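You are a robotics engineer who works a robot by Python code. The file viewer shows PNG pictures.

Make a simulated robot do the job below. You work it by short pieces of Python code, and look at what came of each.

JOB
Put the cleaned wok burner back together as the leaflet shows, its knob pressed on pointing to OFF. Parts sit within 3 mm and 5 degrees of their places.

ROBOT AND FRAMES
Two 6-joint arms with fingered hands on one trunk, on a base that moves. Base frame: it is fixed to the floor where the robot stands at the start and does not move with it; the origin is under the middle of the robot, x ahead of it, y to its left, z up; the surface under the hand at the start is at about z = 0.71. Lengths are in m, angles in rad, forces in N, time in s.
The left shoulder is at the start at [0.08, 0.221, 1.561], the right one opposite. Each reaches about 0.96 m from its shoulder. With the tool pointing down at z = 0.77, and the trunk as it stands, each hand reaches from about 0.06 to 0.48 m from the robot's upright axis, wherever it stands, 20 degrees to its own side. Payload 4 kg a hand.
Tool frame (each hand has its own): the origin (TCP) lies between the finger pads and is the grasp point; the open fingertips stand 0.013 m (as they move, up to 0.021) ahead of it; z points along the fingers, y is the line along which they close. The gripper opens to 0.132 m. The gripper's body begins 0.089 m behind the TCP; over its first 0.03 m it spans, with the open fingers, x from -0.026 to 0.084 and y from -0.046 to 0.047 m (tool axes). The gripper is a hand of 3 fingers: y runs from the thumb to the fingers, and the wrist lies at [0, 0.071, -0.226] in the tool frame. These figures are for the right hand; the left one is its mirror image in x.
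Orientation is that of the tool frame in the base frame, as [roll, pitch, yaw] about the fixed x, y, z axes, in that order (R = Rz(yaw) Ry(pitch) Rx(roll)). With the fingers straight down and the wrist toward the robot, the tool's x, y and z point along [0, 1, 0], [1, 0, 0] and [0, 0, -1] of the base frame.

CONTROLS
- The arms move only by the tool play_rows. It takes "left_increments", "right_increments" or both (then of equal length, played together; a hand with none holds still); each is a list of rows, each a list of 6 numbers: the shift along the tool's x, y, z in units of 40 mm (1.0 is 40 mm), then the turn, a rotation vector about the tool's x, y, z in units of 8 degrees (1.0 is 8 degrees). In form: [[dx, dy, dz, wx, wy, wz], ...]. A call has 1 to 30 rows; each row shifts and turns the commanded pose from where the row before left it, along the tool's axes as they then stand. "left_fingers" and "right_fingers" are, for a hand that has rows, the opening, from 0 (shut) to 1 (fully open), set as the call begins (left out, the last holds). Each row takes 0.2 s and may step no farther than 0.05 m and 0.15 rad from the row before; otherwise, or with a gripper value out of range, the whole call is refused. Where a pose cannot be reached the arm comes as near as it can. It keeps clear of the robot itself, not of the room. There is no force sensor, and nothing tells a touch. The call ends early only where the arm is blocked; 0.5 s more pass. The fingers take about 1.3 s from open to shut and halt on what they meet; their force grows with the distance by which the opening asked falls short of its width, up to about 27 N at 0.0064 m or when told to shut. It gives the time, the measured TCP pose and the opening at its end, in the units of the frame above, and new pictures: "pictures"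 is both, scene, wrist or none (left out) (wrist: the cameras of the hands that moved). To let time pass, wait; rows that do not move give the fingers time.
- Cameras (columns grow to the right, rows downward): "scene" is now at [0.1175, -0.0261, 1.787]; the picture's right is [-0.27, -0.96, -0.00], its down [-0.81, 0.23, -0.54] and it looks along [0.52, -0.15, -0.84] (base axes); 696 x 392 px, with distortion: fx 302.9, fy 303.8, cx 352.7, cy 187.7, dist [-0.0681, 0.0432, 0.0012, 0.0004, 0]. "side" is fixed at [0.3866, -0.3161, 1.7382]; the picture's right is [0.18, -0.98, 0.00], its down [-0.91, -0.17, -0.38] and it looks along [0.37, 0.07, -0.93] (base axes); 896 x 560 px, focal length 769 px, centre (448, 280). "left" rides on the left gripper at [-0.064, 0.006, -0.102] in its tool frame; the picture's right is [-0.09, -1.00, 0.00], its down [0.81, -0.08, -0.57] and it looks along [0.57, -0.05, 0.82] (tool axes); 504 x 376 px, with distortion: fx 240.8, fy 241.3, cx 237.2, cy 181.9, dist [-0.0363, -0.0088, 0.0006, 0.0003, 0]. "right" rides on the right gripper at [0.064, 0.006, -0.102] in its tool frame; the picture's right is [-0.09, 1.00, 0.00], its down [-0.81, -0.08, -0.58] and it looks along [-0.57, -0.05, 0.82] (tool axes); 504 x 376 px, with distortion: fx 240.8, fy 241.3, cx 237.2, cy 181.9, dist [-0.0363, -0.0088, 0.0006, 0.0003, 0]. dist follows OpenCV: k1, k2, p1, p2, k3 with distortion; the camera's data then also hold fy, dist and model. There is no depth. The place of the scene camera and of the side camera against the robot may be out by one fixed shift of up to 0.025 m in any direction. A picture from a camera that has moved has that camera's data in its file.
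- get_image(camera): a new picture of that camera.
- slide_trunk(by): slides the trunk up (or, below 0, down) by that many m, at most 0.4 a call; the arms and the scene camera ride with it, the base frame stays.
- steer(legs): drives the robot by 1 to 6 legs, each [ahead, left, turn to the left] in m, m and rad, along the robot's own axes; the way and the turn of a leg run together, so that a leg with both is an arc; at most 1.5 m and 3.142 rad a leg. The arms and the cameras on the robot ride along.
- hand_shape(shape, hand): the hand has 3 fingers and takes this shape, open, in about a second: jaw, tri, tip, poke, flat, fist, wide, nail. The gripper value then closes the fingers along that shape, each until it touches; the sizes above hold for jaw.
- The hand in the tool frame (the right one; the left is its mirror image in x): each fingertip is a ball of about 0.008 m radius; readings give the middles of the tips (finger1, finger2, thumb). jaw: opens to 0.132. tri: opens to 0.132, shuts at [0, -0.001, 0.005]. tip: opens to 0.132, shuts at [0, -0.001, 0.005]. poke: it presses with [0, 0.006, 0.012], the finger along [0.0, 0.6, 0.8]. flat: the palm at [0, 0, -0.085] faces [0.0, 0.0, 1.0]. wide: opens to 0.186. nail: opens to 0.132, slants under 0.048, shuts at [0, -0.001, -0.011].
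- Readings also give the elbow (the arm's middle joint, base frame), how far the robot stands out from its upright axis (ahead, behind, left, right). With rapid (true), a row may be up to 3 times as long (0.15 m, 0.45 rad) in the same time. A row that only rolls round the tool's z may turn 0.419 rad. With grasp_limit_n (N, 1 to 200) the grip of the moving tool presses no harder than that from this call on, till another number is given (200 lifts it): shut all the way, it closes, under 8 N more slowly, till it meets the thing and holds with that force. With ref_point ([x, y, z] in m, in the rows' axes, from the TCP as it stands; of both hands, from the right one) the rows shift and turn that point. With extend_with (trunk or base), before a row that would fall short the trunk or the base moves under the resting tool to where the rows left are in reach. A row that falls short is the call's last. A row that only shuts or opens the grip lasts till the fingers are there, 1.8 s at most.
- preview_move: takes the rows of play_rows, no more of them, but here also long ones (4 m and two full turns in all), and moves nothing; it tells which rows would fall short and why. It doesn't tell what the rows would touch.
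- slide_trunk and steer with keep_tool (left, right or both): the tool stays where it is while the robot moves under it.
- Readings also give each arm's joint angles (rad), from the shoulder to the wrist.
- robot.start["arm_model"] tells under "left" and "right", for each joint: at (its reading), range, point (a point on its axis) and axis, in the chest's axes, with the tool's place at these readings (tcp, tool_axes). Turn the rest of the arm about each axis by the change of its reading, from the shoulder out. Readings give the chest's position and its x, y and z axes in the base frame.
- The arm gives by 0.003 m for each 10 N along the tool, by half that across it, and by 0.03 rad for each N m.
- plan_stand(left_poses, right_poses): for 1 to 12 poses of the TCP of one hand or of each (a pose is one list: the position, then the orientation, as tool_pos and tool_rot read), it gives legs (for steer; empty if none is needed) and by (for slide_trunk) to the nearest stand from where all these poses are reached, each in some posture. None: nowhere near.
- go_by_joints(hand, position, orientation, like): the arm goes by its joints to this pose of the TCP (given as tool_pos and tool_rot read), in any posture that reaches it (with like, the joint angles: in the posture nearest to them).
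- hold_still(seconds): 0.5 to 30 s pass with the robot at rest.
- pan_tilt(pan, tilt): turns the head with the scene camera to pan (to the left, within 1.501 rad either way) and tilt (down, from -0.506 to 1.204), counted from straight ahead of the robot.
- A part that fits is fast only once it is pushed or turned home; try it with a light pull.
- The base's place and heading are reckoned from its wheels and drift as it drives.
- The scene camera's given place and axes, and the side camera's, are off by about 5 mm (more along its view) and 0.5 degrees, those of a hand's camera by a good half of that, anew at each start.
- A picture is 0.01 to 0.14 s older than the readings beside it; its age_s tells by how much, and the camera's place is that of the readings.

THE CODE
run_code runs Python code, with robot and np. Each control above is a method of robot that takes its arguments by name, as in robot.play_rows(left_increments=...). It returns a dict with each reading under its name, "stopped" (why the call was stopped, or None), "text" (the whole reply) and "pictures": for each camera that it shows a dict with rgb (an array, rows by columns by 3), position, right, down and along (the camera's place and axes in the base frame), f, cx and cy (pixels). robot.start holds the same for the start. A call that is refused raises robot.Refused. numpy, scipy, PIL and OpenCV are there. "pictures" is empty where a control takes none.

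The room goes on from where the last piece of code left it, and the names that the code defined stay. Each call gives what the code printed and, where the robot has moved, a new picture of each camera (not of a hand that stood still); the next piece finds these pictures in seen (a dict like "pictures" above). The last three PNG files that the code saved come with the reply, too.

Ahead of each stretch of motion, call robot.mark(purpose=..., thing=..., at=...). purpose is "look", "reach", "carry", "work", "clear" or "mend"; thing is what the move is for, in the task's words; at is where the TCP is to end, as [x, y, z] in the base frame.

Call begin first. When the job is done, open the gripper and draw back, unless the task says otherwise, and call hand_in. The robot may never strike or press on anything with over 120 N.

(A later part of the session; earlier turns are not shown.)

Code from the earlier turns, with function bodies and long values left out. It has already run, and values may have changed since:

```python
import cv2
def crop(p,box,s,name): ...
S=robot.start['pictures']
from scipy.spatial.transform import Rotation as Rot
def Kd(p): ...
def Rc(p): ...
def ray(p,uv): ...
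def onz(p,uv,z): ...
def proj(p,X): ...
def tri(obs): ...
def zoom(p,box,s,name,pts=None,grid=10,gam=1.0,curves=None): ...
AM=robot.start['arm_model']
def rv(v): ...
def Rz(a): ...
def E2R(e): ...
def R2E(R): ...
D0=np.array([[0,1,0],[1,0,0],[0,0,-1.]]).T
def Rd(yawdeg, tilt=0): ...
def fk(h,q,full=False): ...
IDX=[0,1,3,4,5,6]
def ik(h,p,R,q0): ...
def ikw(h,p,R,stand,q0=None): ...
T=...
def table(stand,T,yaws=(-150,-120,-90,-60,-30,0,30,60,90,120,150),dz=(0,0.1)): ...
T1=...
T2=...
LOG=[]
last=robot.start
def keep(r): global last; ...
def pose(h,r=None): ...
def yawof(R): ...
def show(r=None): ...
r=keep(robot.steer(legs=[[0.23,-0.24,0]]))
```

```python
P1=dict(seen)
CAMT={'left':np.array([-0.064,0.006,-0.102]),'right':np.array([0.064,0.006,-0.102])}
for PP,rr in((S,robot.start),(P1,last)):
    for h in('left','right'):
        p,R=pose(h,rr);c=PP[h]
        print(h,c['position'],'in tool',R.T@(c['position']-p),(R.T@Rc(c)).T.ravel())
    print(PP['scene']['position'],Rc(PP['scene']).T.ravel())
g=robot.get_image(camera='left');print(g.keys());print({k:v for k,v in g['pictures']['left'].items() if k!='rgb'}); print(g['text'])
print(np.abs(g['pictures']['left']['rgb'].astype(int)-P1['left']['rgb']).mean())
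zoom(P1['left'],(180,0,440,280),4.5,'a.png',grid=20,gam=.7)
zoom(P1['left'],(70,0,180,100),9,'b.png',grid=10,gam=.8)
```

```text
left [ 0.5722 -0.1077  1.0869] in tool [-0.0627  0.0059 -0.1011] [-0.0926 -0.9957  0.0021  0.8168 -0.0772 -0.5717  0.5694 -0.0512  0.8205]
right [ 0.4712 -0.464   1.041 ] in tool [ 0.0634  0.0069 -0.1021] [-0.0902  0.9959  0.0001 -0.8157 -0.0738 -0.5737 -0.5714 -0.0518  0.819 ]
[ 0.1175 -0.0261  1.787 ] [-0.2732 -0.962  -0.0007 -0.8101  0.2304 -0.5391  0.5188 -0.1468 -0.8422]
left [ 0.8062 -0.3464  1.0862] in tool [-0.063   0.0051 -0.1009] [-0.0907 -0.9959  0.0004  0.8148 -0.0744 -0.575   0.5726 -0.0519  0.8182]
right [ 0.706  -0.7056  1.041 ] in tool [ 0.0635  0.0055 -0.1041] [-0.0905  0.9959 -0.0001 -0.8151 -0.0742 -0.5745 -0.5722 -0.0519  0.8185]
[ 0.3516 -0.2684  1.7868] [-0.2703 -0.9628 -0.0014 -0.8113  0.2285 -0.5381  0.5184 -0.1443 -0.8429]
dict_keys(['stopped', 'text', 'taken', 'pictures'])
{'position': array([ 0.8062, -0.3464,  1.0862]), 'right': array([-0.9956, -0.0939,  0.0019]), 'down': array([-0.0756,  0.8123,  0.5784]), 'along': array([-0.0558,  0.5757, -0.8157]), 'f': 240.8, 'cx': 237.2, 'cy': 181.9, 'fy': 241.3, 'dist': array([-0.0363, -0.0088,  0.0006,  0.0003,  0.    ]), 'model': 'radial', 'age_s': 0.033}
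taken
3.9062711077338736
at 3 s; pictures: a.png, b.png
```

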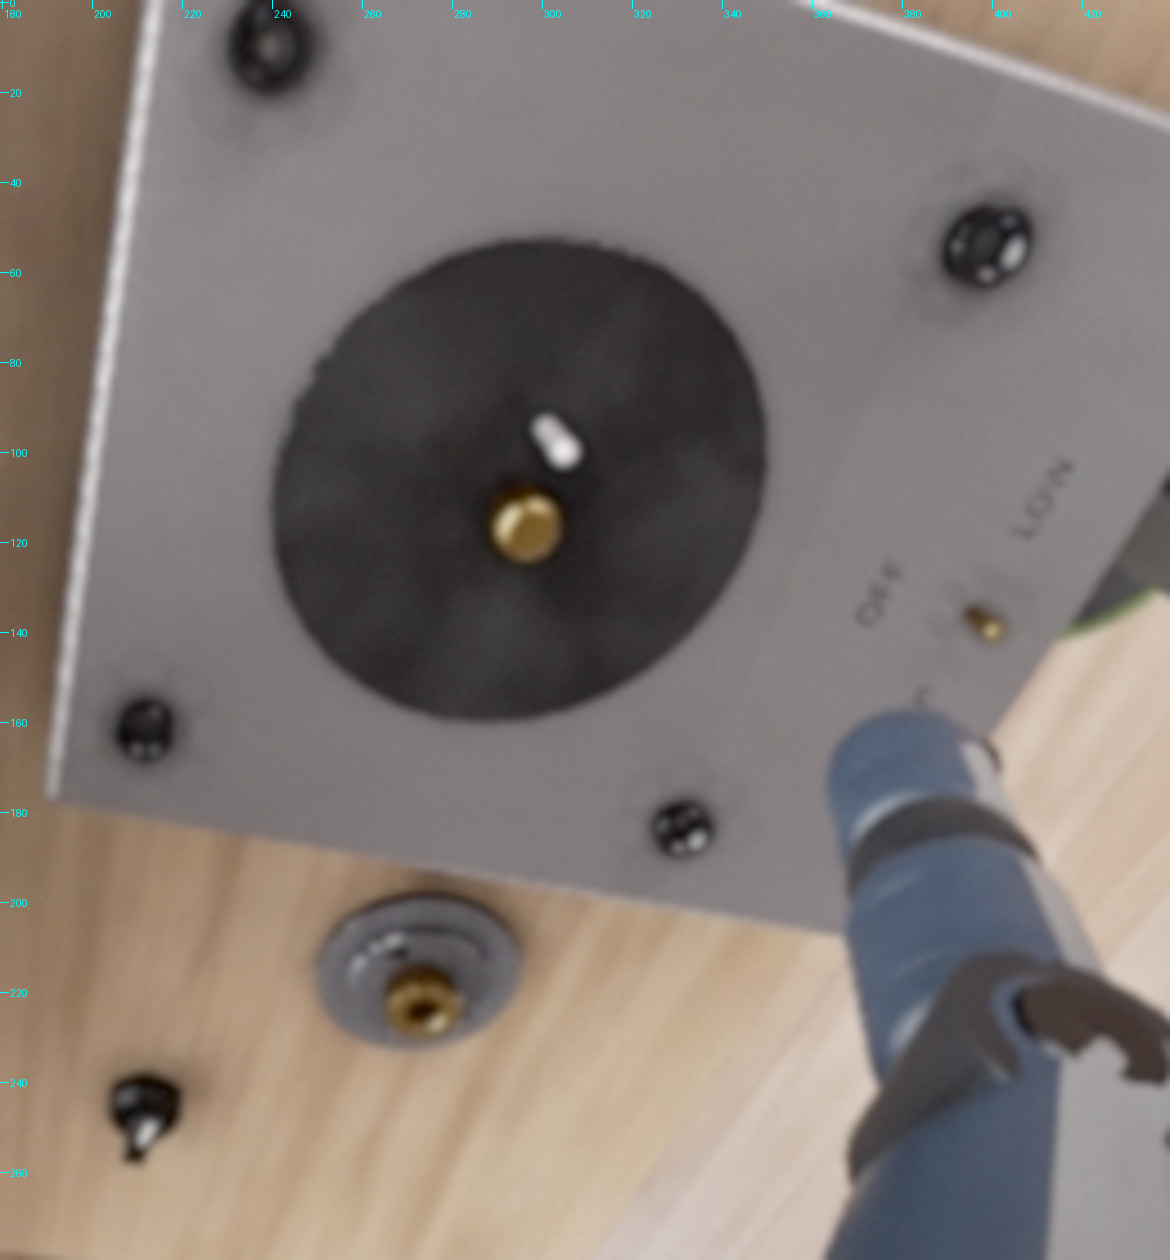

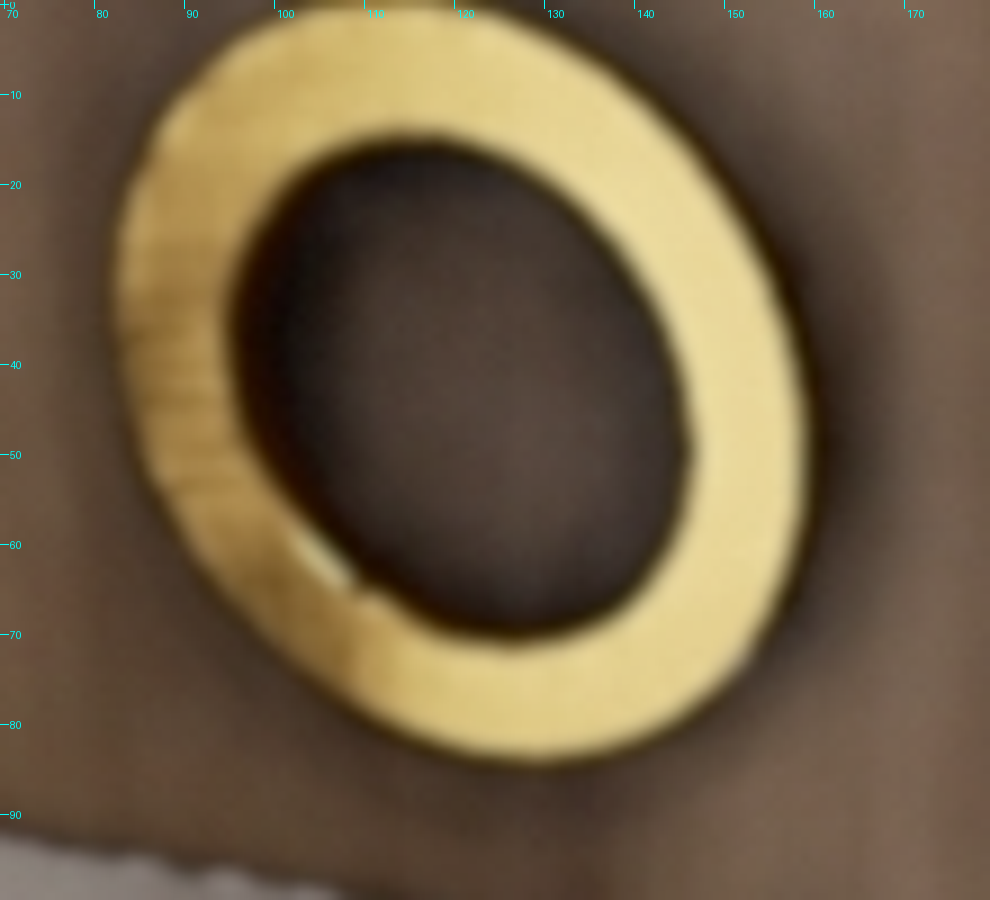

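```python
from scipy.optimize import least_squares
from scipy.ndimage import map_coordinates, gaussian_filter
PAR={};PRI={}
def par(n,v,sig=None):
    PAR[n]=np.atleast_1d(np.array(v,float))
    if sig is not None: PRI[n]=(PAR[n].copy(),np.broadcast_to(np.array(sig,float),PAR[n].shape).copy())
par('c_side',np.zeros(6),[.015]*3+[.007]*3)
par('c_left',np.zeros(6),[.0025]*3+[.004]*3)
par('c_right',np.zeros(6),[.0025]*3+[.004]*3)
par('c_scene',np.zeros(6),[.015]*3+[.007]*3)
par('odo0',np.zeros(3),[.008,.008,.01])
VIEW={}
def addview(n,p,cam,odo=False):
    VIEW[n]=dict(p=p,cam=cam,odo=odo,R=Rc(p),pos=np.array(p['position'],float))
def cam(n,P=None):
    P=P or PAR;v=VIEW[n];c=P['c_'+v['cam']];R=v['R'];pos=v['pos']
    if v['cam'] in('side','scene'): pos=pos+c[:3]
    else: pos=pos+R@c[:3]
    R=R@rv(c[3:])
    if v['odo']:
        o=P['odo0'];Q=Rz(o[2]);pos=Q@pos+[o[0],o[1],0];R=Q@R
    return pos,R
def cp(n):
    pos,R=cam(n);p=dict(VIEW[n]['p']);p.update(position=pos,right=R[:,0],down=R[:,1],along=R[:,2]);return p
def norm_uv(n,uv):
    K,d=Kd(VIEW[n]['p']);x=cv2.undistortPointsIter(np.array(uv,float).reshape(-1,1,2),K,d,None,None,(3,30,1e-10)).reshape(-1,2);return x
OBS={}
def obs_pt(n,name,fn,uv,sig=0.7): OBS[n,name]=('pt',n,fn,norm_uv(n,uv)[0],sig)
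def res_one(o,P,cams):
    kind,n,fn,x,sig=o;pos,R=cams[n];f=VIEW[n]['p']['f']
    if kind=='pt':
        c=R.T@(fn(P)-pos);return (c[:2]/c[2]-x)*f/sig
    v=np.c_[x,np.ones(len(x))]@R.T
    if kind=='circ':
        C,r=fn(P)[:2];N=fn(P)[2] if len(fn(P))>2 else np.array([0,0,1.])
        t=((C-pos)@N)/(v@N);X=pos+v*t[:,None]-C;d=np.linalg.norm(X,axis=1);u=X/d[:,None]
        # gradient of radial distance wrt pixel
        g=[t*((u@R[:,k])-np.sum(u*v,1)*(R[:,k]@N)/(v@N)) for k in(0,1)]
        return (d-r)/np.hypot(*g)*f/sig
    if kind=='line':
        A,B=fn(P);l=R.T@np.cross(A-pos,B-pos);return (x@l[:2]+l[2])/np.hypot(l[0],l[1])*f/sig
def solve(free=None,verbose=True,keys=None):
    free=list(free or PAR.keys());x0=np.concatenate([PAR[k] for k in free])
    O={k:o for k,o in OBS.items() if keys is None or keys(k)}
    vs={o[1] for o in O.values()}
    def un(x):
        P=dict(PAR);i=0
        for k in free: n=len(PAR[k]);P[k]=x[i:i+n];i+=n
        return P
    def fun(x):
        P=un(x);cams={n:cam(n,P) for n in vs}
        r=np.concatenate([res_one(o,P,cams) for o in O.values()]);r=np.sign(r)*np.sqrt(8*(np.sqrt(1+r*r/4)-1))
        return np.concatenate([r]+[(P[k]-PRI[k][0])/PRI[k][1] for k in free if k in PRI]+[(x-x0)*1e-1])
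    s=least_squares(fun,x0,x_scale=1e-3,method='lm');PAR.update(un(s.x))
    cov=np.linalg.pinv(s.jac.T@s.jac);sg=un(np.sqrt(np.diag(cov)))
    if verbose:
        for k in free: print(k,PAR[k],'+-',np.round(sg[k]*1000,1))
        cams={n:cam(n) for n in vs}
        print('; '.join('%s/%s %.2f'%(k[0],k[1],np.sqrt(np.mean((res_one(o,PAR,cams)*o[4])**2))) for k,o in O.items()))
addview('sd0',S['side'],'side');addview('L0',S['left'],'left',True);addview('R0',S['right'],'right',True);addview('L1',P1['left'],'left');addview('sd1',P1['side'],'side');addview('sc1',P1['scene'],'scene')
par('hob',[0.70,-0.25,0.76,-0.113]); par('sock',[0.097,0.004],[.01,.002]); par('jeth',0.02);par('ign',[0.025,0.025]);par('spin',[-0.155,0.015]);par('hobdim',[0.127,-0.188,0.137])
def H(P,l): h=P['hob'];return h[:3]+Rz(h[3])@np.array(l,float)
def sockf(a,b): return lambda P:H(P,[a*P['sock'][0],b*P['sock'][0],P['sock'][1]])
F=dict(sFL=sockf(1,1),sFR=sockf(1,-1),sNL=sockf(-1,1),sNR=sockf(-1,-1),jet=lambda P:H(P,[0,0,P['jeth'][0]]),ign=lambda P:H(P,[0,-P['ign'][0],P['ign'][1]]),spin=lambda P:H(P,[P['spin'][0],0,P['spin'][1]]),
 cFL=lambda P:H(P,[P['hobdim'][0],P['hobdim'][2],0]),cFR=lambda P:H(P,[P['hobdim'][0],-P['hobdim'][2],0]),cNL=lambda P:H(P,[P['hobdim'][1],P['hobdim'][2],0]),cNR=lambda P:H(P,[P['hobdim'][1],-P['hobdim'][2],0]))
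par('base',[0.68,-0.01,0.745]);F['base']=lambda P:P['base']
par('crown',[0.93,-0.31,0.73]);F['crown']=lambda P:P['crown']
for k,uv in dict(sFL=(394,243.2),sFR=(532.3,281.6),sNL=(346,376.2),sNR=(493.8,420.4),jet=(441.5,324),ign=(460,327.3),spin=(404.3,441.3),cFL=(374.4,219.5),cFR=(565.8,271),cNL=(290.8,439.3),cNR=(505.5,506.5),base=(264.2,319.7),crown=(509.5,192.3)).items(): obs_pt('sd0',k,F[k],uv)
for k,uv in dict(sFR=(239.5,9.5),sNR=(399,54.2),sFL=(211.9,162),sNL=(331.3,183.7),jet=(296.8,116.8),ign=(304.6,99.5),spin=(399.7,139.3),cFL=(190.4,177.3),base=(273.7,224),crown=(121.3,43.2)).items(): obs_pt('L1',k,F[k],uv)
obs_pt('L0','base',F['base'],(142.8,93.2));obs_pt('L0','cNL',F['cNL'],(261.5,40.5),1)
solve([k for k in PAR if k not in('c_right','c_scene')])
```

```text
c_side [ 0.0069  0.0078 -0.0056  0.0032  0.0013  0.0043] +- [ 8.1  5.7 10.4  5.3  5.1  4. ]
c_left [ 0.0002 -0.0001 -0.0002 -0.     -0.0001 -0.0022] +- [2.5 2.5 2.5 3.6 3.6 3.5]
odo0 [-0.0028  0.0035  0.0033] +- [3.9 4.9 6.5]
hob [ 0.7167 -0.2418  0.7606 -0.1155] +- [3.  3.2 6.1 3.9]
sock [0.0991 0.0054] +- [1.6 1.5]
jeth [0.0189] +- [2.3]
ign [0.025  0.0254] +- [0.8 2.6]
spin [-0.1584  0.014 ] +- [2.6 2.2]
hobdim [ 0.1289 -0.1955  0.1394] +- [2.2 3.1 2.2]
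base [0.6967 0.0034 0.7311] +- [3.5 6.2 6.9]
crown [ 0.9589 -0.3008  0.7202] +- [ 6.2  3.1 12.2]
sd0/sFL 0.05; sd0/sFR 0.41; sd0/sNL 0.07; sd0/sNR 0.22; sd0/jet 0.17; sd0/ign 0.37; sd0/spin 0.15; sd0/cFL 0.53; sd0/cFR 0.28; sd0/cNL 0.35; sd0/cNR 0.88; sd0/base 0.08; sd0/crown 0.29; L1/sFR 0.09; L1/sNR 0.27; L1/sFL 0.27; L1/sNL 0.18; L1/jet 0.13; L1/ign 0.30; L1/spin 0.06; L1/cFL 0.14; L1/base 0.16; L1/crown 0.25; L0/base 0.04; L0/cNL 0.05
at 3 s; pictures: none, as the robot has not moved
```

```python
from scipy.interpolate import CubicSpline, PchipInterpolator
# nominal camera mounts, averaged from readings (mirror symmetric)
MS={'left':[],'right':[]}
def note_mount(r,pics):
    for h in('left','right'):
        if h in pics:
            p,R=pose(h,r);MS[h].append((R.T@(pics[h]['position']-p),R.T@Rc(pics[h])))
note_mount(robot.start,S);note_mount(last,P1)
def mount(h):
    o='right' if h=='left' else 'left';M=np.diag([-1,1,1.])
    Rs=[b for a,b in MS[h]]+[M@b@M for a,b in MS[o]]
    return CAMT[h],Rot.from_matrix(Rs).mean().as_matrix()
def tool_from_pic(h,p):
    t,Rm=mount(h);R=Rc(p)@Rm.T;return np.array(p['position'])-R@t,R
CUR={h:tool_from_pic(h,P1[h]) for h in('left','right')}
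def path(p0,R0,wps,vmax=0.04,wmax=0.13,n=None):
    P=np.array([p0]+[w[0] for w in wps],float);Rs=[R0]+[w[1] for w in wps]
    V=[np.zeros(3)]
    for a,b in zip(Rs[:-1],Rs[1:]): V.append(V[-1]+Rot.from_matrix(b@a.T).as_rotvec())
    V=np.array(V)
    d=np.maximum(np.linalg.norm(np.diff(P,axis=0),axis=1)/vmax,np.linalg.norm(np.diff(V,axis=0),axis=1)/wmax)+1e-6
    s=np.r_[0,np.cumsum(d)];fp=PchipInterpolator(s,P);fy=PchipInterpolator(s,V[:,2])
    ss=np.linspace(0,s[-1],400);PP=fp(ss);YY=fy(ss)
    L=np.r_[0,np.cumsum(np.maximum(np.linalg.norm(np.diff(PP,axis=0),axis=1)/vmax,np.abs(np.diff(YY))/wmax)+1e-9)]
    tot=max(L[-1],s[-1]*0.999)
    if n is None: n=int(np.ceil(tot))+(2 if tot>1.5 else 1)
    w=np.minimum(np.minimum(np.arange(n)+.7,n-np.arange(n)-.4),2.0);u=np.cumsum(w)/w.sum()
    sk=np.interp(u*L[-1],L,ss) if L[-1]>0.5*s[-1] else u*s[-1]
    tl=[Rz(-V[i,2])@Rs[i] for i in range(len(Rs))]
    from scipy.spatial.transform import Slerp
    sl=Slerp(s,Rot.from_matrix(tl));sk=np.clip(sk,0,s[-1])
    return [(fp(x),Rz(float(fy(x)))@sl(x).as_matrix()) for x in sk]
def rows(p0,R0,poses):
    out=[]
    for p,R in poses:
        out.append(list(np.r_[R0.T@(p-p0)/0.04,Rot.from_matrix(R0.T@R).as_rotvec()/np.radians(8)].astype(float)));p0,R0=p,R
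    return [[float(x) for x in r] for r in out]
def chest():
    return (0.2345,-0.240,0.003,last['chest position'][2])
def check(h,poses,stand=None,q0=None):
    q=q0 if q0 is not None else last[h+'_joint angles'];ms=[]
    for p,R in poses:
        q,e,m=ikw(h,p,R,stand or chest(),q);ms.append(round(float(m),2) if e<1e-3 else -9)
    return ms,q
NV=[1]
def after(r):
    keep(r);pics=r['pictures'];note_mount(r,pics)
    for h in('left','right'):
        if h in pics: CUR[h]=tool_from_pic(h,pics[h])
    if r['stopped']: print('STOPPED',r['stopped'])
    return r
def go(h,wps,fingers=None,vmax=0.04,wmax=0.13,n=None,preview=False,hold=0,**kw):
    p0,R0=CUR[h];ps=path(p0,R0,wps,vmax,wmax,n);rw=rows(p0,R0,ps)+[[0.]*6]*hold
    if preview:
        print(len(rw),'rows',check(h,ps));print(robot.preview_move(**{h+'_increments':rw})['text']);return ps
    a={h+'_increments':rw,'pictures':'wrist'};a.update(kw)
    if fingers is not None:a[h+'_fingers']=float(fingers)
    r=after(robot.play_rows(**a));p,R=CUR[h]
    print(h,'t',r['time'],'at',p,'yaw %.2f'%yawof(R),'z',R[:,2],'err mm',np.round((p-ps[-1][0])*1000,1),'w',r[h+'_grip_width'])
    return r
def snap(name,c,n=4):
    ims=[robot.get_image(camera=c)['pictures'][c] for i in range(n)]
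    p=dict(ims[-1]);p['rgb']=np.round(np.mean([i['rgb'].astype(float) for i in ims],0)).astype(np.uint8)
    addview(name,p,c)
    if c in CUR: CUR[c]=tool_from_pic(c,p);VIEW[name]['tool']=CUR[c]
    return p
B=PAR['base']
for z in(0.715,0.72,0.725):
    a=onz(cp('sd0'),(284.1,316.3),z)-B;b=onz(cp('L0'),(135,74.7),z)-B
    print(z,a,np.degrees(np.arctan2(a[1],a[0])),b,np.degrees(np.arctan2(b[1],b[0])))
T1=dict(base=('left',[0.697,0.003,0.72]),Lhob=('left',[0.717,-0.242,0.775]))
for z in (1.5,1.48,1.46,1.44): table((0.2345,-0.24,0,z),T1,yaws=(15,30,45,60,75,90,105),dz=(0,0.08))
print(CUR)
```

```text
0.715 [ 0.0147 -0.021  -0.0161] -54.921690766545076 [ 0.0143 -0.0211 -0.0161] -55.84931377422476
0.72 [ 0.0132 -0.0224 -0.0111] -59.54941737825461 [ 0.0124 -0.0222 -0.0111] -60.838639730030295
0.725 [ 0.0116 -0.0239 -0.0061] -64.02402327861205 [ 0.0105 -0.0234 -0.0061] -65.80082878565109
stand (0.2345, -0.24, 0, 1.5)
             15     30     45     60     75     90    105
    base  -0.00   0.03   0.10   0.19   0.30   0.44   0.59
    Lhob   0.05   0.14   0.26   0.39   0.54   0.70   0.86
stand (0.2345, -0.24, 0, 1.48)
             15     30     45     60     75     90    105
    base  -0.07  -0.03   0.04   0.13   0.25   0.39   0.55
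    Lhob  -0.01   0.08   0.21   0.34   0.50   0.66   0.81
stand (0.2345, -0.24, 0, 1.46)
             15     30     45     60     75     90    105
    base  -0.14  -0.09  -0.02   0.08   0.20   0.34   0.50
    Lhob  -0.07   0.03   0.16   0.30   0.45   0.61   0.77
stand (0.2345, -0.24, 0, 1.44)
             15     30     45     60     75     90    105
    base  -0.20  -0.15  -0.08   0.02   0.15   0.29   0.45
    Lhob  -0.13  -0.02   0.11   0.25   0.41   0.56   0.72
{'left': (array([ 0.7997, -0.2819,  0.9846]), array([[-0.0029,  1.    , -0.003 ],
       [ 1.    ,  0.0029,  0.0054],
       [ 0.0055, -0.003 , -1.    ]])), 'right': (array([ 0.6997, -0.7695,  0.939 ]), array([[-0.0007,  1.    , -0.0032],
       [ 1.    ,  0.0007,  0.0011],
       [ 0.0011, -0.0032, -1.    ]]))}
at 3 s; pictures: none, as the robot has not moved
```

```python
robot.mark(purpose='reach',thing='burner base',at=[0.697,0.003,0.725])
r=after(robot.slide_trunk(by=-0.06));show()
snap('L2','left');print(CUR['left'])
go('left',[([0.725,-0.215,0.875],Rd(32))],fingers=0.6)
p=snap('L3','left');zoom(p,(0,0,504,376),2.6,'a.png',grid=20,gam=.8)
```

```text
t 4.0 stopped None
left [ 0.7978 -0.2818  0.9279] yaw 0.2 z [-0.0026  0.002  -1.    ] w 0.1316 q [-0.443, 0.752, 0.0, 0.635, 0.311, -2.016, 0.487]
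right [ 0.6995 -0.7666  0.8803] yaw 0.2 z [-0.0016  0.004  -1.    ] w 0.1318 q [0.593, 0.497, 0.0, 0.941, -0.408, -2.011, -0.66]
base [0.2347, -0.2358, 0.004] chest [0.2359, -0.2423, 1.5019]
(array([ 0.7993, -0.2817,  0.9273]), array([[-0.0057,  1.    , -0.0013],
       [ 1.    ,  0.0057,  0.0029],
       [ 0.0029, -0.0013, -1.    ]]))
left t 5.1 at [ 0.7877 -0.2755  0.9173] yaw 4.77 z [-0.0066  0.0061 -1.    ] err mm [ 62.7 -60.5  42.3] w 0.084
at 5 s; pictures: scene, right, left, side, a.png
```

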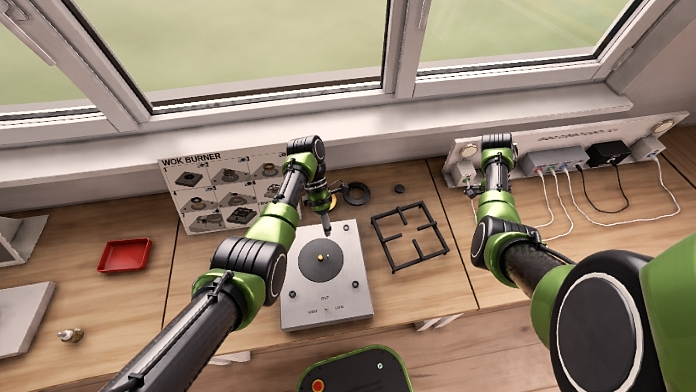

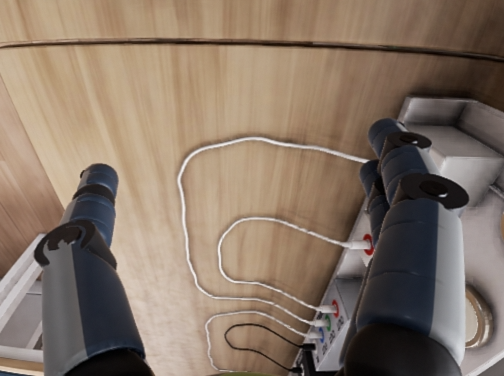

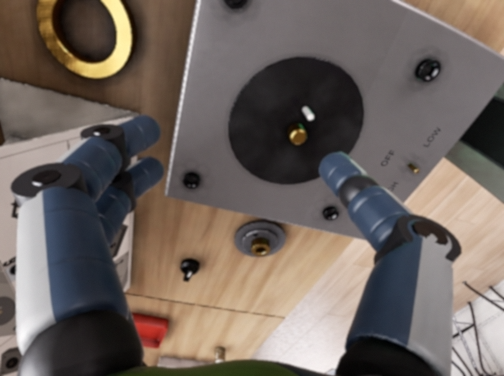

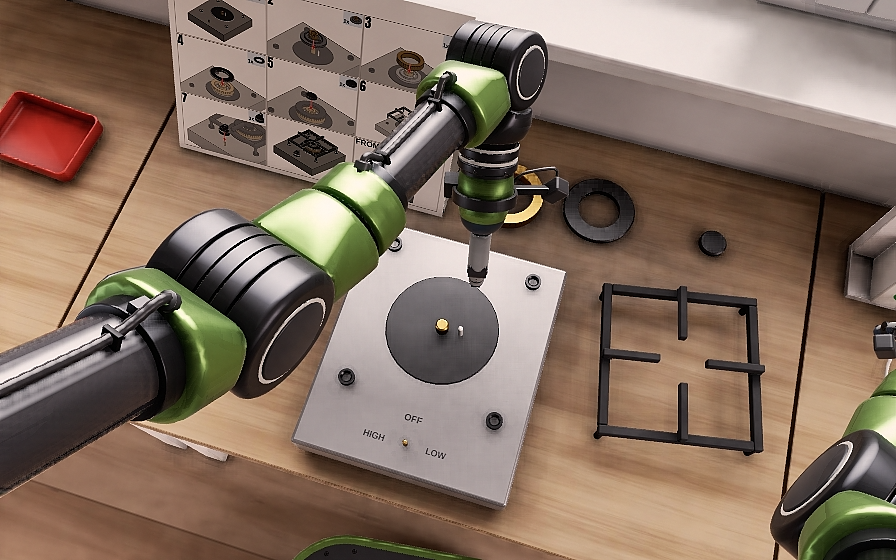

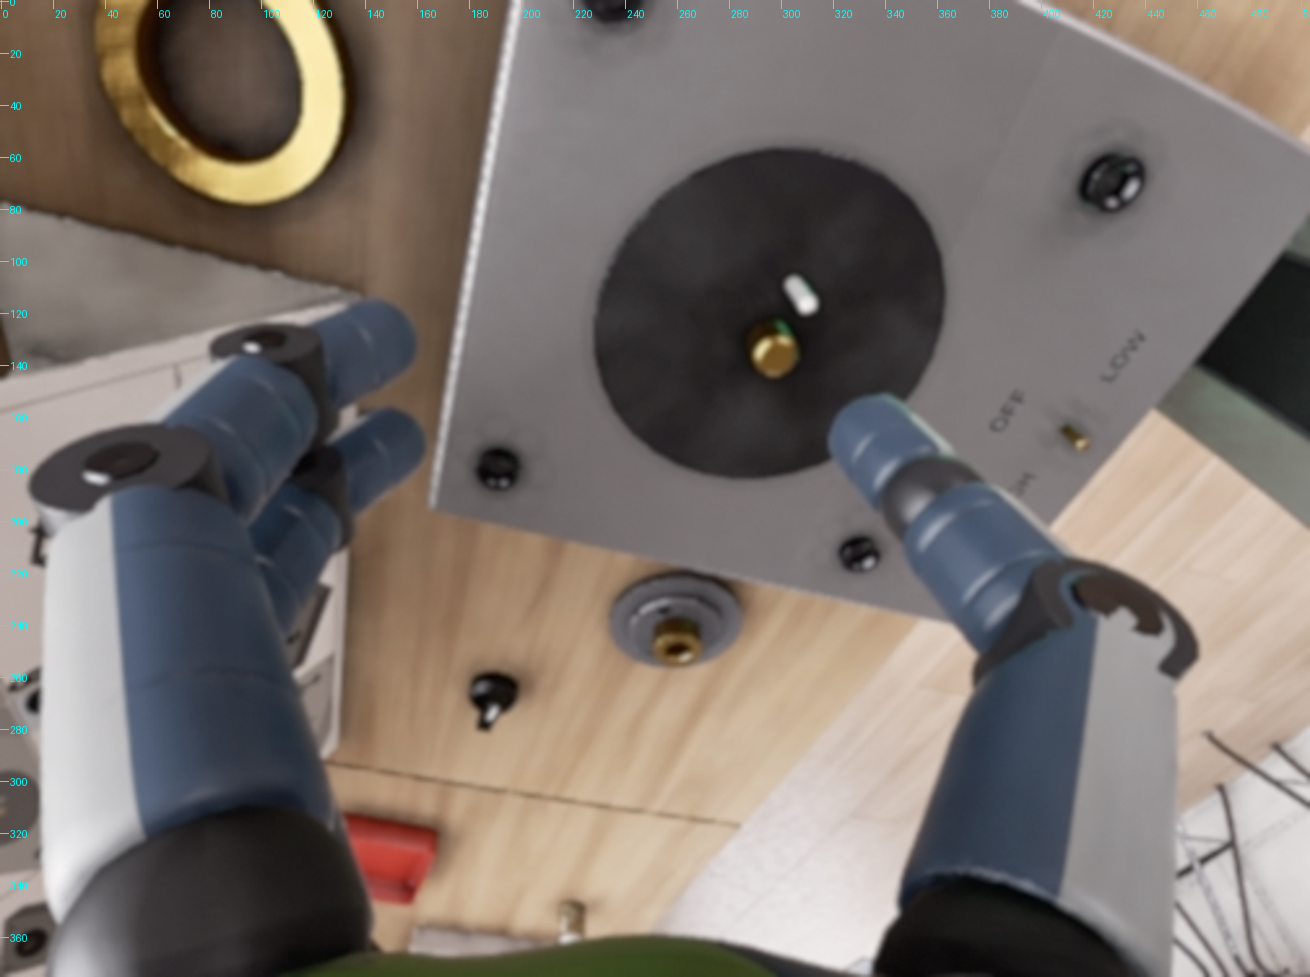

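```python
print(last['text'])
go('left',[([0.725,-0.215,0.875],Rd(32))],preview=True);
go('left',[([0.77,-0.26,0.89],Rd(22)),([0.73,-0.215,0.865],Rd(36))],preview=True);
```

```text
time: 5.1
left_tool_pos: [0.7878, -0.2741, 0.9175]
left_tool_rot: [-3.136, -0.005, 1.654]
left_grip_width: 0.084
left_shape: jaw
left_fingertips: [[-0.0123, 0.0487, 0.0056], [0.0129, 0.0489, 0.0065], [0.0002, -0.0498, 0.0054]]
left_joint angles: [-0.433, 0.689, 0.0, 0.717, 0.354, -2.016, 0.564]
left_elbow: [0.5559, -0.1279, 1.2365]
left hand out of reach, approached as far as the arm can: row 2 (row 2: joint 5 at its end (1 is at the shoulder); short by 0.01 m and 0.052 rad)
right_tool_pos: [0.6998, -0.7674, 0.8789]
right_tool_rot: [-3.14, -0.004, 1.575]
right_grip_width: 0.1318
right_shape: jaw
right_fingertips: [[0.0125, 0.0742, 0.0049], [-0.0123, 0.0727, 0.0051], [0.0002, -0.0747, 0.0039]]
right_joint angles: [0.593, 0.499, 0.0, 0.934, -0.407, -2.007, -0.658]
right_elbow: [0.4898, -0.5814, 1.1928]
left joints allow a turn about the tool's z of: [0.0, -2.443]
trunk travel left (down, up): [-0.754, 0.086]
robot x, y, heading: [0.2347, -0.2358, 0.004]
stands out: [0.692, 0.29, 0.313, 0.584]
chest position: [0.2356, -0.2425, 1.5022]
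chest axes: [[1.0, 0.0032, -0.0031], [-0.0032, 1.0, 0.0017], [0.0031, -0.0017, 1.0]]
head pan, tilt: [-0.278, 0.998]
6 rows ([0.0, -0.0, 0.01, 0.03, 0.06, 0.07], array([-0.3314,  0.3339,  0.    ,  1.1679,  0.5615, -1.9338,  0.9743]))
left hand would fall short: row 2 (row 2: joint 5 at its end (1 is at the shoulder); short by 0.02 m and 0.087 rad; another posture of the arm reaches the last pose; with extend_with the robot looks for a place from which the rows are in reach)
left fingertips at the last pose, as now bent (base frame): [[0.773, -0.196, 0.87], [0.76, -0.176, 0.87], [0.682, -0.239, 0.871]]
7 rows ([0.03, 0.05, 0.08, 0.11, 0.12, 0.13, 0.13], array([-0.3221,  0.3428,  0.    ,  1.125 ,  0.5777, -1.8727,  1.0087]))
every row is in reach
left fingertips at the last pose, as now bent (base frame): [[0.776, -0.193, 0.86], [0.762, -0.173, 0.86], [0.689, -0.241, 0.861]]
at 5 s; pictures: scene, side
```

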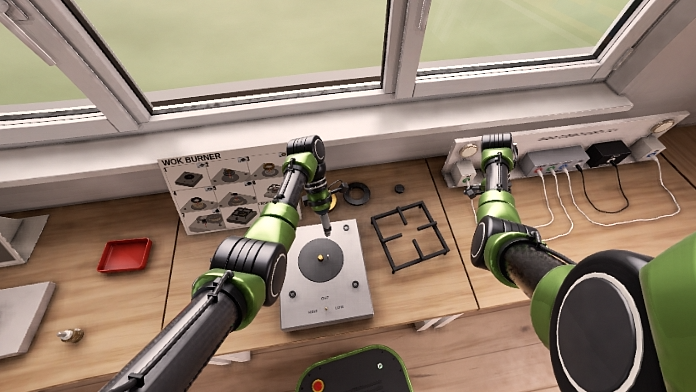

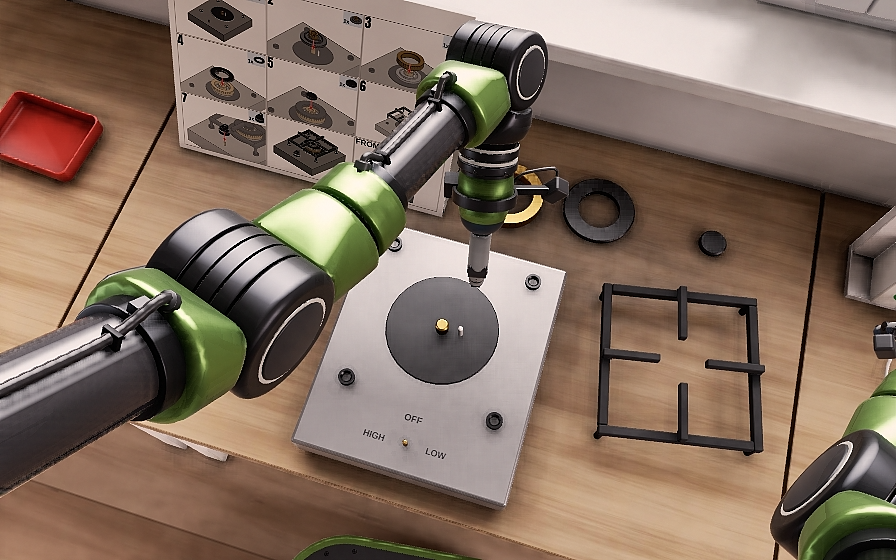

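```python
def go(h,wps,fingers=None,vmax=0.04,wmax=0.13,n=None,preview=False,hold=0,**kw):
    p0,R0=CUR[h];ps=path(p0,R0,wps,vmax,wmax,n);rw=rows(p0,R0,ps)+[[0.]*6]*hold
    tx=robot.preview_move(**{h+'_increments':rw})['text']
    if preview:
        print(len(rw),'rows',check(h,ps));print(tx);return ps
    if 'every row is in reach' not in tx and 'extend_with' not in kw: raise RuntimeError(tx+str(check(h,ps)))
    a={h+'_increments':rw,'pictures':'wrist'};a.update(kw)
    if fingers is not None:a[h+'_fingers']=float(fingers)
    r=after(robot.play_rows(**a));p,R=CUR[h]
    for l in r['text'].split('\n'):
        if 'reach' in l or 'block' in l or 'short' in l: print(l)
    print(h,'t',r['time'],'at',p,'yaw %.2f'%yawof(R),'z',R[:,2],'err mm',np.round((p-ps[-1][0])*1000,1),'w',r[h+'_grip_width'])
    return r
go('left',[([0.77,-0.26,0.89],Rd(22)),([0.73,-0.215,0.865],Rd(36))])
p=snap('L4','left');zoom(p,(0,0,504,376),2.6,'a.png',grid=20,gam=.8)
```

```text
left t 7.7 at [ 0.7302 -0.2145  0.8663] yaw 36.09 z [-0.0024 -0.0056 -1.    ] err mm [0.2 0.5 1.3] w 0.081
at 8 s; pictures: scene, left, side, a.png
```

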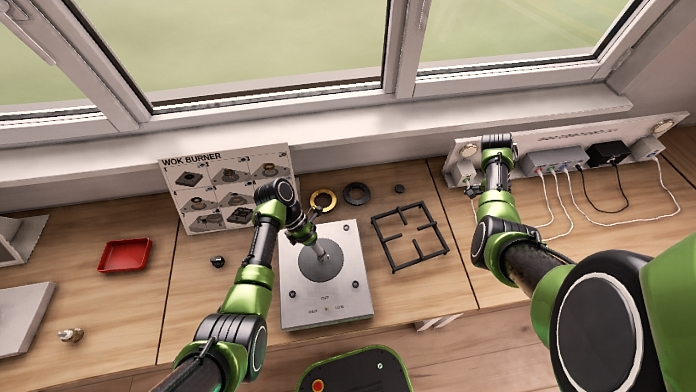

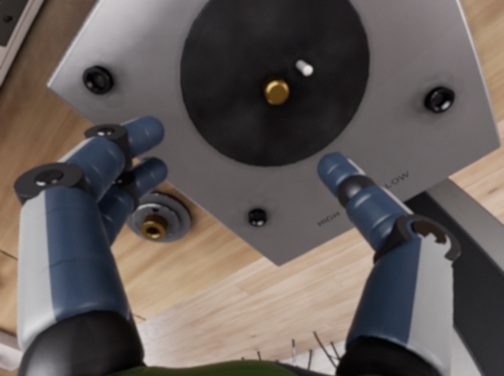

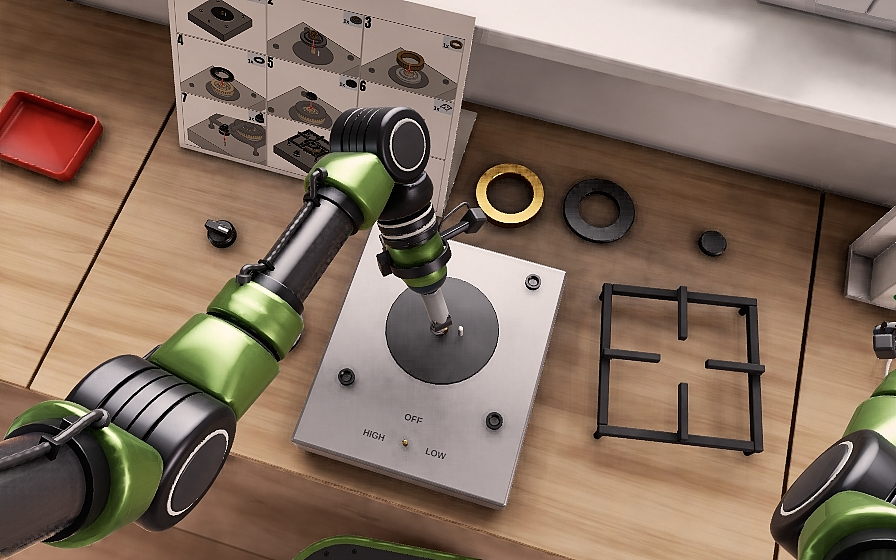

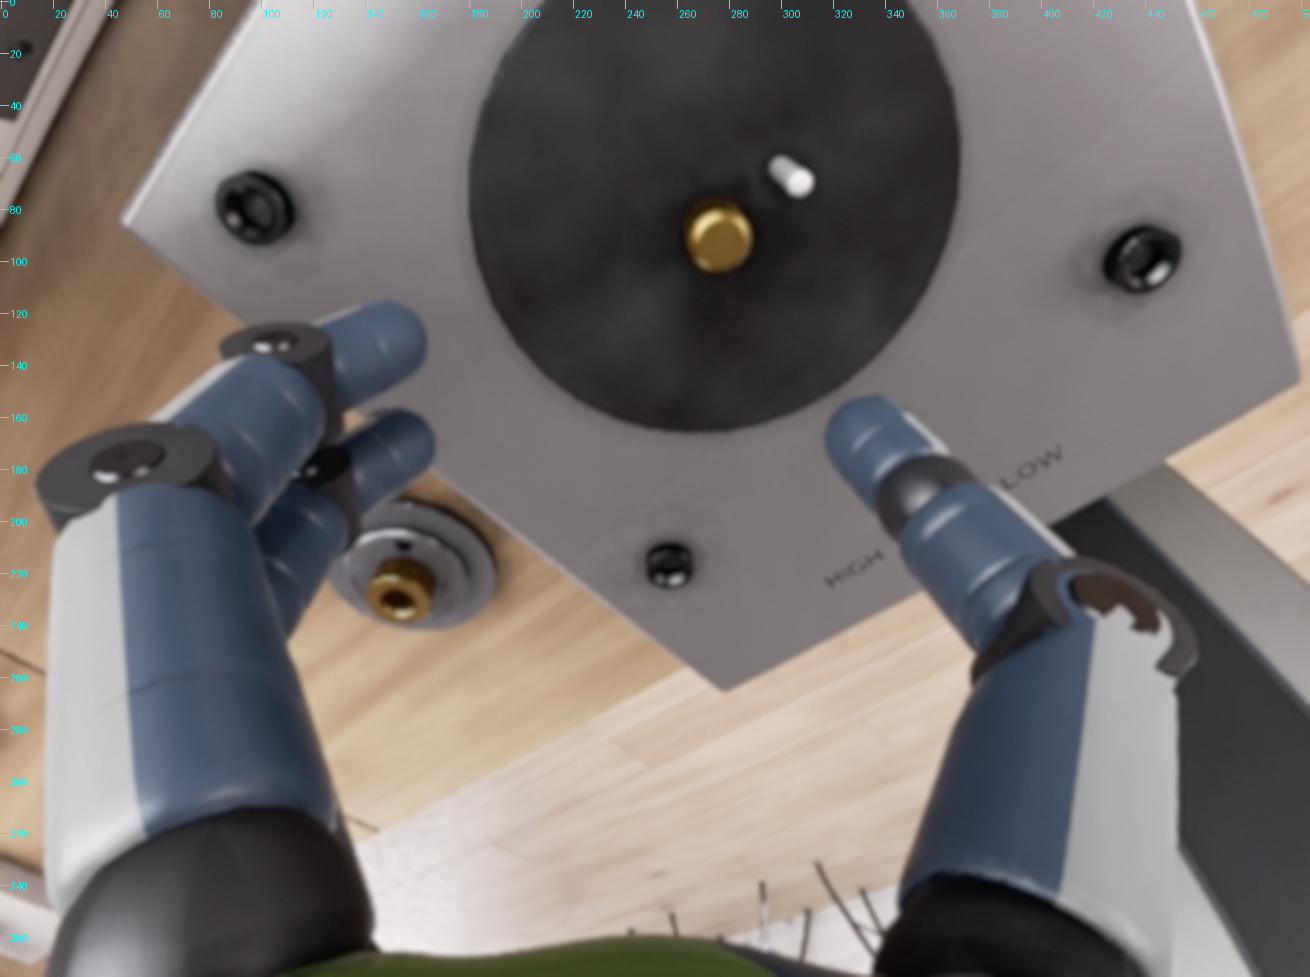

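```python
def circ3(C,r,N=None,a0=0,a1=360,n=72):
    a=np.radians(np.linspace(a0,a1,n));X=np.c_[np.cos(a),np.sin(a),0*a]*r
    if N is not None:
        ax=np.cross([0,0,1.],N);X=X@rv(ax).T
    return np.array(C)+X
def gray(p,ch=None):
    a=p['rgb'].astype(float)
    return a.mean(2) if ch is None else a@np.array(ch,float)
def edges(p,X,Xout,sign,w=3,thr=4,ch=None,lin=False):
    # X: 3D samples, Xout: slightly outward samples; sign +1: brighter outward
    g=gray(p,ch);uv=proj(p,X);uo=proj(p,Xout)-uv
    t=np.gradient(uv,axis=0);nrm=np.c_[t[:,1],-t[:,0]];nrm/=np.linalg.norm(nrm,axis=1,keepdims=True);nrm*=np.sign(np.sum(nrm*uo,1))[:,None]
    g=gaussian_filter(g,0.5);s=np.arange(-w-1,w+1.01,0.25);out=[]
    for q,nn in zip(uv,nrm):
        if not(w+2<q[0]<g.shape[1]-w-3 and w+2<q[1]<g.shape[0]-w-3): continue
        tt=np.array([-nn[1],nn[0]])
        pr=np.mean([map_coordinates(g,(q+k*tt+s[:,None]*nn)[:,::-1].T,order=3,mode='nearest',prefilter=False) for k in(-.7,0,.7)],0)
        d=np.gradient(pr,s);d=np.abs(d) if sign==0 else sign*d
        i=np.argmax(d[4:-4])+4
        if d[i]<thr or i in(4,len(s)-5): continue
        o=0.5*(d[i-1]-d[i+1])/(d[i-1]-2*d[i]+d[i+1]-1e-9)
        out.append(q+(s[i]+0.25*o)*nn)
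    return np.array(out).reshape(-1,2)
EDG={}
def obs_circ(n,name,fn,sign,arcs=((0,360),),w=3,thr=4,sig=None,ch=None,step=6,mask=None):
    p=cp(n);f=fn(PAR);C,r=f[:2];N=f[2] if len(f)>2 else None;E=[]
    for a0,a1 in arcs:
        m=max(3,int((a1-a0)/step));E.append(edges(p,circ3(C,r,N,a0,a1,m),circ3(C,r*1.02,N,a0,a1,m),sign,w,thr,ch))
    E=np.concatenate(E)
    if mask is not None: E=E[[bool(mask(*e)) for e in E]]
    EDG[n,name]=E
    if len(E)>=3: OBS[n,name]=('circ',n,fn,norm_uv(n,E),sig or 0.35*max(1,np.sqrt(len(E)/8)))
    else: OBS.pop((n,name),None)
    return len(E)
def obs_line(n,name,fn,out,sign,span=(0.05,0.95),w=3,thr=4,sig=None,m=30,mask=None,ch=None):
    p=cp(n);A,B=fn(PAR);t=np.linspace(*span,m)[:,None];X=A+t*(B-A)
    E=edges(p,X,X+0.001*np.array(out),sign,w,thr,ch)
    if mask is not None and len(E): E=E[[bool(mask(*e)) for e in E]]
    EDG[n,name]=E
    if len(E)>=3: OBS[n,name]=('line',n,fn,norm_uv(n,E),sig or 0.35*max(1,np.sqrt(len(E)/4)))
    return len(E)
def vis(n,box,s,name,curves=None,gam=.8,grid=10,pts=None,ed=True):
    p=cp(n);E=[e for k,e in EDG.items() if k[0]==n and len(e)] if ed else []
    if pts is not None: E.append(proj(p,np.array(pts).reshape(-1,3)))
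    return zoom(p,box,s,name,pts=np.concatenate(E) if E else None,gam=gam,grid=grid,curves=[proj(p,c) for c in curves] if curves else None)
z=lambda x,y,s=2.6:(x/s-.5,y/s-.5)
for k,uv in dict(sNR=z(1143,259),sFL=z(255,208),sNL=z(670,565),jet=z(720,241),ign=z(800,183),cFL=z(120,220),cNL=z(725,692),cNR=z(1303,379),base=z(397,599)).items(): obs_pt('L4',k,F[k],uv)
for k,uv in dict(sNR=z(1113,182),sFL=z(498,468),sNL=z(858,553),jet=z(775,357),ign=z(807,304),cFL=z(431,508),spin=z(1081,443),base=z(678,649)).items(): obs_pt('L3',k,F[k],uv)
par('disc',[0.077]);F['disc']=lambda P:(H(P,[0,0,0.0005]),P['disc'][0])
fr=[k for k in PAR if k not in('c_right','c_scene')]
solve([k for k in fr if k!='disc'],False)
for it in range(2):
    for n in('sd0','L1','L2','L3','L4'): print(obs_circ(n,'disc',F['disc'],1,w=4 if it==0 else 2,mask=(lambda u,v:not(u>310 and v>148)) if n in('L3','L4') else None),end=' ')
    solve(fr,it==1)
vis('L4',(160,0,400,190),5,'a.png',curves=[circ3(*F['disc'](PAR))],pts=[F['jet'](PAR),F['ign'](PAR)])
```

```text
60 43 49 31 35 60 54 59 51 44 c_side [ 0.0202  0.0089 -0.0253  0.0056  0.0027  0.0029] +- [4.6 4.7 5.  4.9 4.7 3.7]
c_left [-0.0041  0.002  -0.0002  0.0023  0.0003 -0.001 ] +- [0.9 1.6 2.1 2.1 2.4 2.9]
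odo0 [ 0.0037 -0.0042  0.0028] +- [1.5 4.  6.3]
hob [ 0.7226 -0.2438  0.7716 -0.1141] +- [0.6 0.6 2.7 3.5]
sock [0.0963 0.0045] +- [0.5 0.6]
jeth [0.0183] +- [1.]
ign [0.0244 0.0243] +- [0.4 1. ]
spin [-0.1538  0.014 ] +- [1.  1.1]
hobdim [ 0.1253 -0.1889  0.1347] +- [0.7 1.1 0.7]
base [ 0.7034 -0.0062  0.7419] +- [1.3 1.9 3. ]
crown [ 0.9585 -0.3009  0.7313] +- [3.9 1.4 8.6]
disc [0.0734] +- [0.3]
sd0/sFL 0.10; sd0/sFR 0.45; sd0/sNL 0.28; sd0/sNR 0.19; sd0/jet 0.12; sd0/ign 0.39; sd0/spin 0.11; sd0/cFL 0.45; sd0/cFR 0.04; sd0/cNL 0.18; sd0/cNR 1.26; sd0/base 0.18; sd0/crown 0.28; L1/sFR 0.45; L1/sNR 0.78; L1/sFL 0.40; L1/sNL 0.42; L1/jet 0.56; L1/ign 0.69; L1/spin 0.87; L1/cFL 0.40; L1/base 0.16; L1/crown 0.24; L0/base 0.15; L0/cNL 0.34; L4/sNR 0.45; L4/sFL 0.14; L4/sNL 0.42; L4/jet 0.49; L4/ign 0.26; L4/cFL 1.30; L4/cNL 1.02; L4/cNR 0.61; L4/base 0.22; L3/sNR 1.82; L3/sFL 0.90; L3/sNL 0.67; L3/jet 0.37; L3/ign 0.91; L3/cFL 1.29; L3/spin 0.97; L3/base 0.59; sd0/disc 0.14; L1/disc 0.61; L2/disc 0.53; L3/disc 0.85; L4/disc 0.31
at 8 s; pictures: a.png
```

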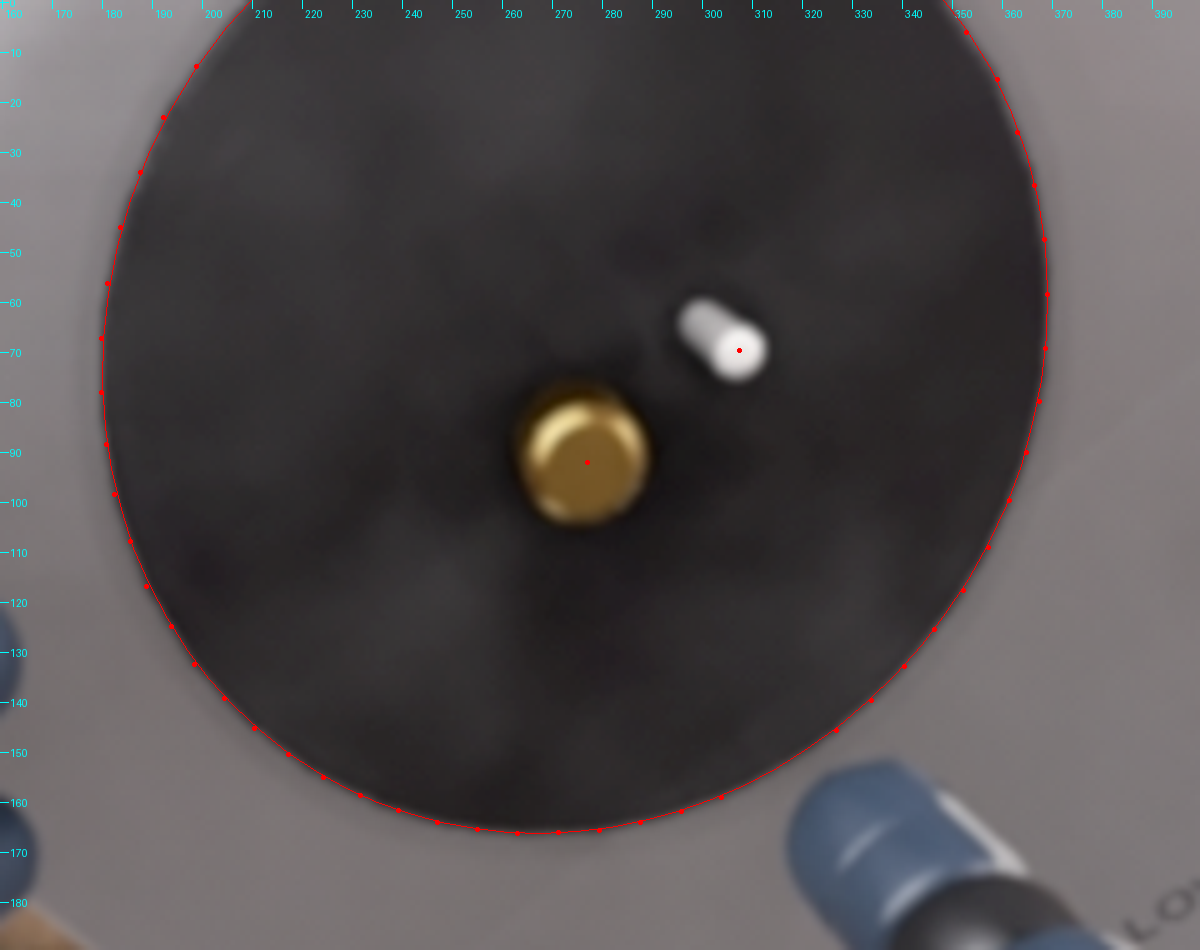

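```python
def cam(n,P=None):
    P=P or PAR;v=VIEW[n];c=P['c_'+v['cam']];R=v['R'];pos=v['pos']
    if v['cam'] in('side','scene'): pos=pos+c[:3]
    else: pos=pos+R@c[:3]
    R=R@rv(c[3:])
    if 'v_'+n in P: e=P['v_'+n];pos=pos+e[:3];R=rv(e[3:])@R
    if v['odo']:
        o=P['odo0'];Q=Rz(o[2]);pos=Q@pos+[o[0],o[1],0];R=Q@R
    return pos,R
_addview=addview
def addview(n,p,cam,odo=False):
    _addview(n,p,cam,odo)
    if cam in('left','right'): par('v_'+n,np.zeros(6),[.0007]*3+[.0018]*3)
for n in('L0','L1','L2','L3','L4','R0'): par('v_'+n,np.zeros(6),[.0007]*3+[.0018]*3)
def FR(): return [k for k in PAR if k not in('c_scene',) and (not k.startswith('v_') or any(o[1]==k[2:] for o in OBS.values()))]
solve(FR())
B=PAR['base']
go('left',[([0.715,-0.09,0.85],Rd(56)),([B[0],B[1],0.795],Rd(68))],fingers=0.5)
p=snap('L5','left');zoom(p,(130,20,390,240),5,'a.png',grid=20,gam=.8)
```

```text
c_side [ 0.0191  0.0077 -0.0258  0.0065  0.0021  0.0032] +- [5.1 4.9 6.4 4.9 4.8 3.8]
c_left [-0.0025  0.0004 -0.0007 -0.0027 -0.003  -0.0039] +- [1.6 1.9 2.2 2.4 2.6 3.1]
c_right [0. 0. 0. 0. 0. 0.] +- [2.5 2.5 2.5 4.  4.  4. ]
odo0 [ 0.0037 -0.0043  0.0025] +- [2.3 4.2 6.4]
hob [ 0.7223 -0.2441  0.7712 -0.1139] +- [1.5 1.6 3.2 3.7]
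sock [0.0965 0.004 ] +- [0.8 0.6]
jeth [0.0177] +- [1.]
ign [0.0247 0.0238] +- [0.4 1. ]
spin [-0.1538  0.0131] +- [1.4 1.1]
hobdim [ 0.1255 -0.1888  0.1346] +- [1.1 1.5 1.1]
base [ 0.7031 -0.0066  0.7428] +- [1.9 3.2 3.7]
crown [ 0.9594 -0.3013  0.7288] +- [4.6 2.  9.1]
disc [0.0734] +- [0.6]
v_L0 [ 0.     -0.     -0.     -0.0001 -0.      0.0002] +- [0.7 0.7 0.7 1.8 1.8 1.8]
v_L1 [-0.0001 -0.0007  0.0004 -0.0012  0.0006  0.0009] +- [0.5 0.5 0.6 1.5 1.5 1.5]
v_L2 [-0.0004  0.0001  0.0001  0.0002  0.0007  0.0002] +- [0.5 0.5 0.5 1.6 1.6 1.8]
v_L3 [ 0.0006  0.0003 -0.0001  0.001  -0.0017 -0.0006] +- [0.5 0.5 0.5 1.5 1.5 1.5]
v_L4 [-0.0002  0.0003 -0.0003  0.0008  0.0002 -0.0004] +- [0.6 0.6 0.6 1.6 1.6 1.5]
sd0/sFL 0.17; sd0/sFR 0.51; sd0/sNL 0.48; sd0/sNR 0.32; sd0/jet 0.20; sd0/ign 0.52; sd0/spin 0.18; sd0/cFL 0.46; sd0/cFR 0.21; sd0/cNL 0.26; sd0/cNR 1.39; sd0/base 0.20; sd0/crown 0.33; L1/sFR 0.18; L1/sNR 0.14; L1/sFL 0.22; L1/sNL 0.11; L1/jet 0.34; L1/ign 0.35; L1/spin 0.25; L1/cFL 0.16; L1/base 0.14; L1/crown 0.29; L0/base 0.15; L0/cNL 0.34; L4/sNR 0.36; L4/sFL 0.06; L4/sNL 0.21; L4/jet 0.09; L4/ign 0.18; L4/cFL 1.11; L4/cNL 0.57; L4/cNR 0.81; L4/base 0.19; L3/sNR 0.50; L3/sFL 0.41; L3/sNL 0.49; L3/jet 0.26; L3/ign 0.24; L3/cFL 0.51; L3/spin 0.38; L3/base 0.08; sd0/disc 0.14; L1/disc 0.28; L2/disc 0.23; L3/disc 0.31; L4/disc 0.22
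left t 9.7 at [ 0.7021 -0.0033  0.7947] yaw 68.09 z [ 0.0026  0.0044 -1.    ] err mm [-1.1  3.3 -0.3] w 0.0648
at 10 s; pictures: scene, left, side, a.png
```

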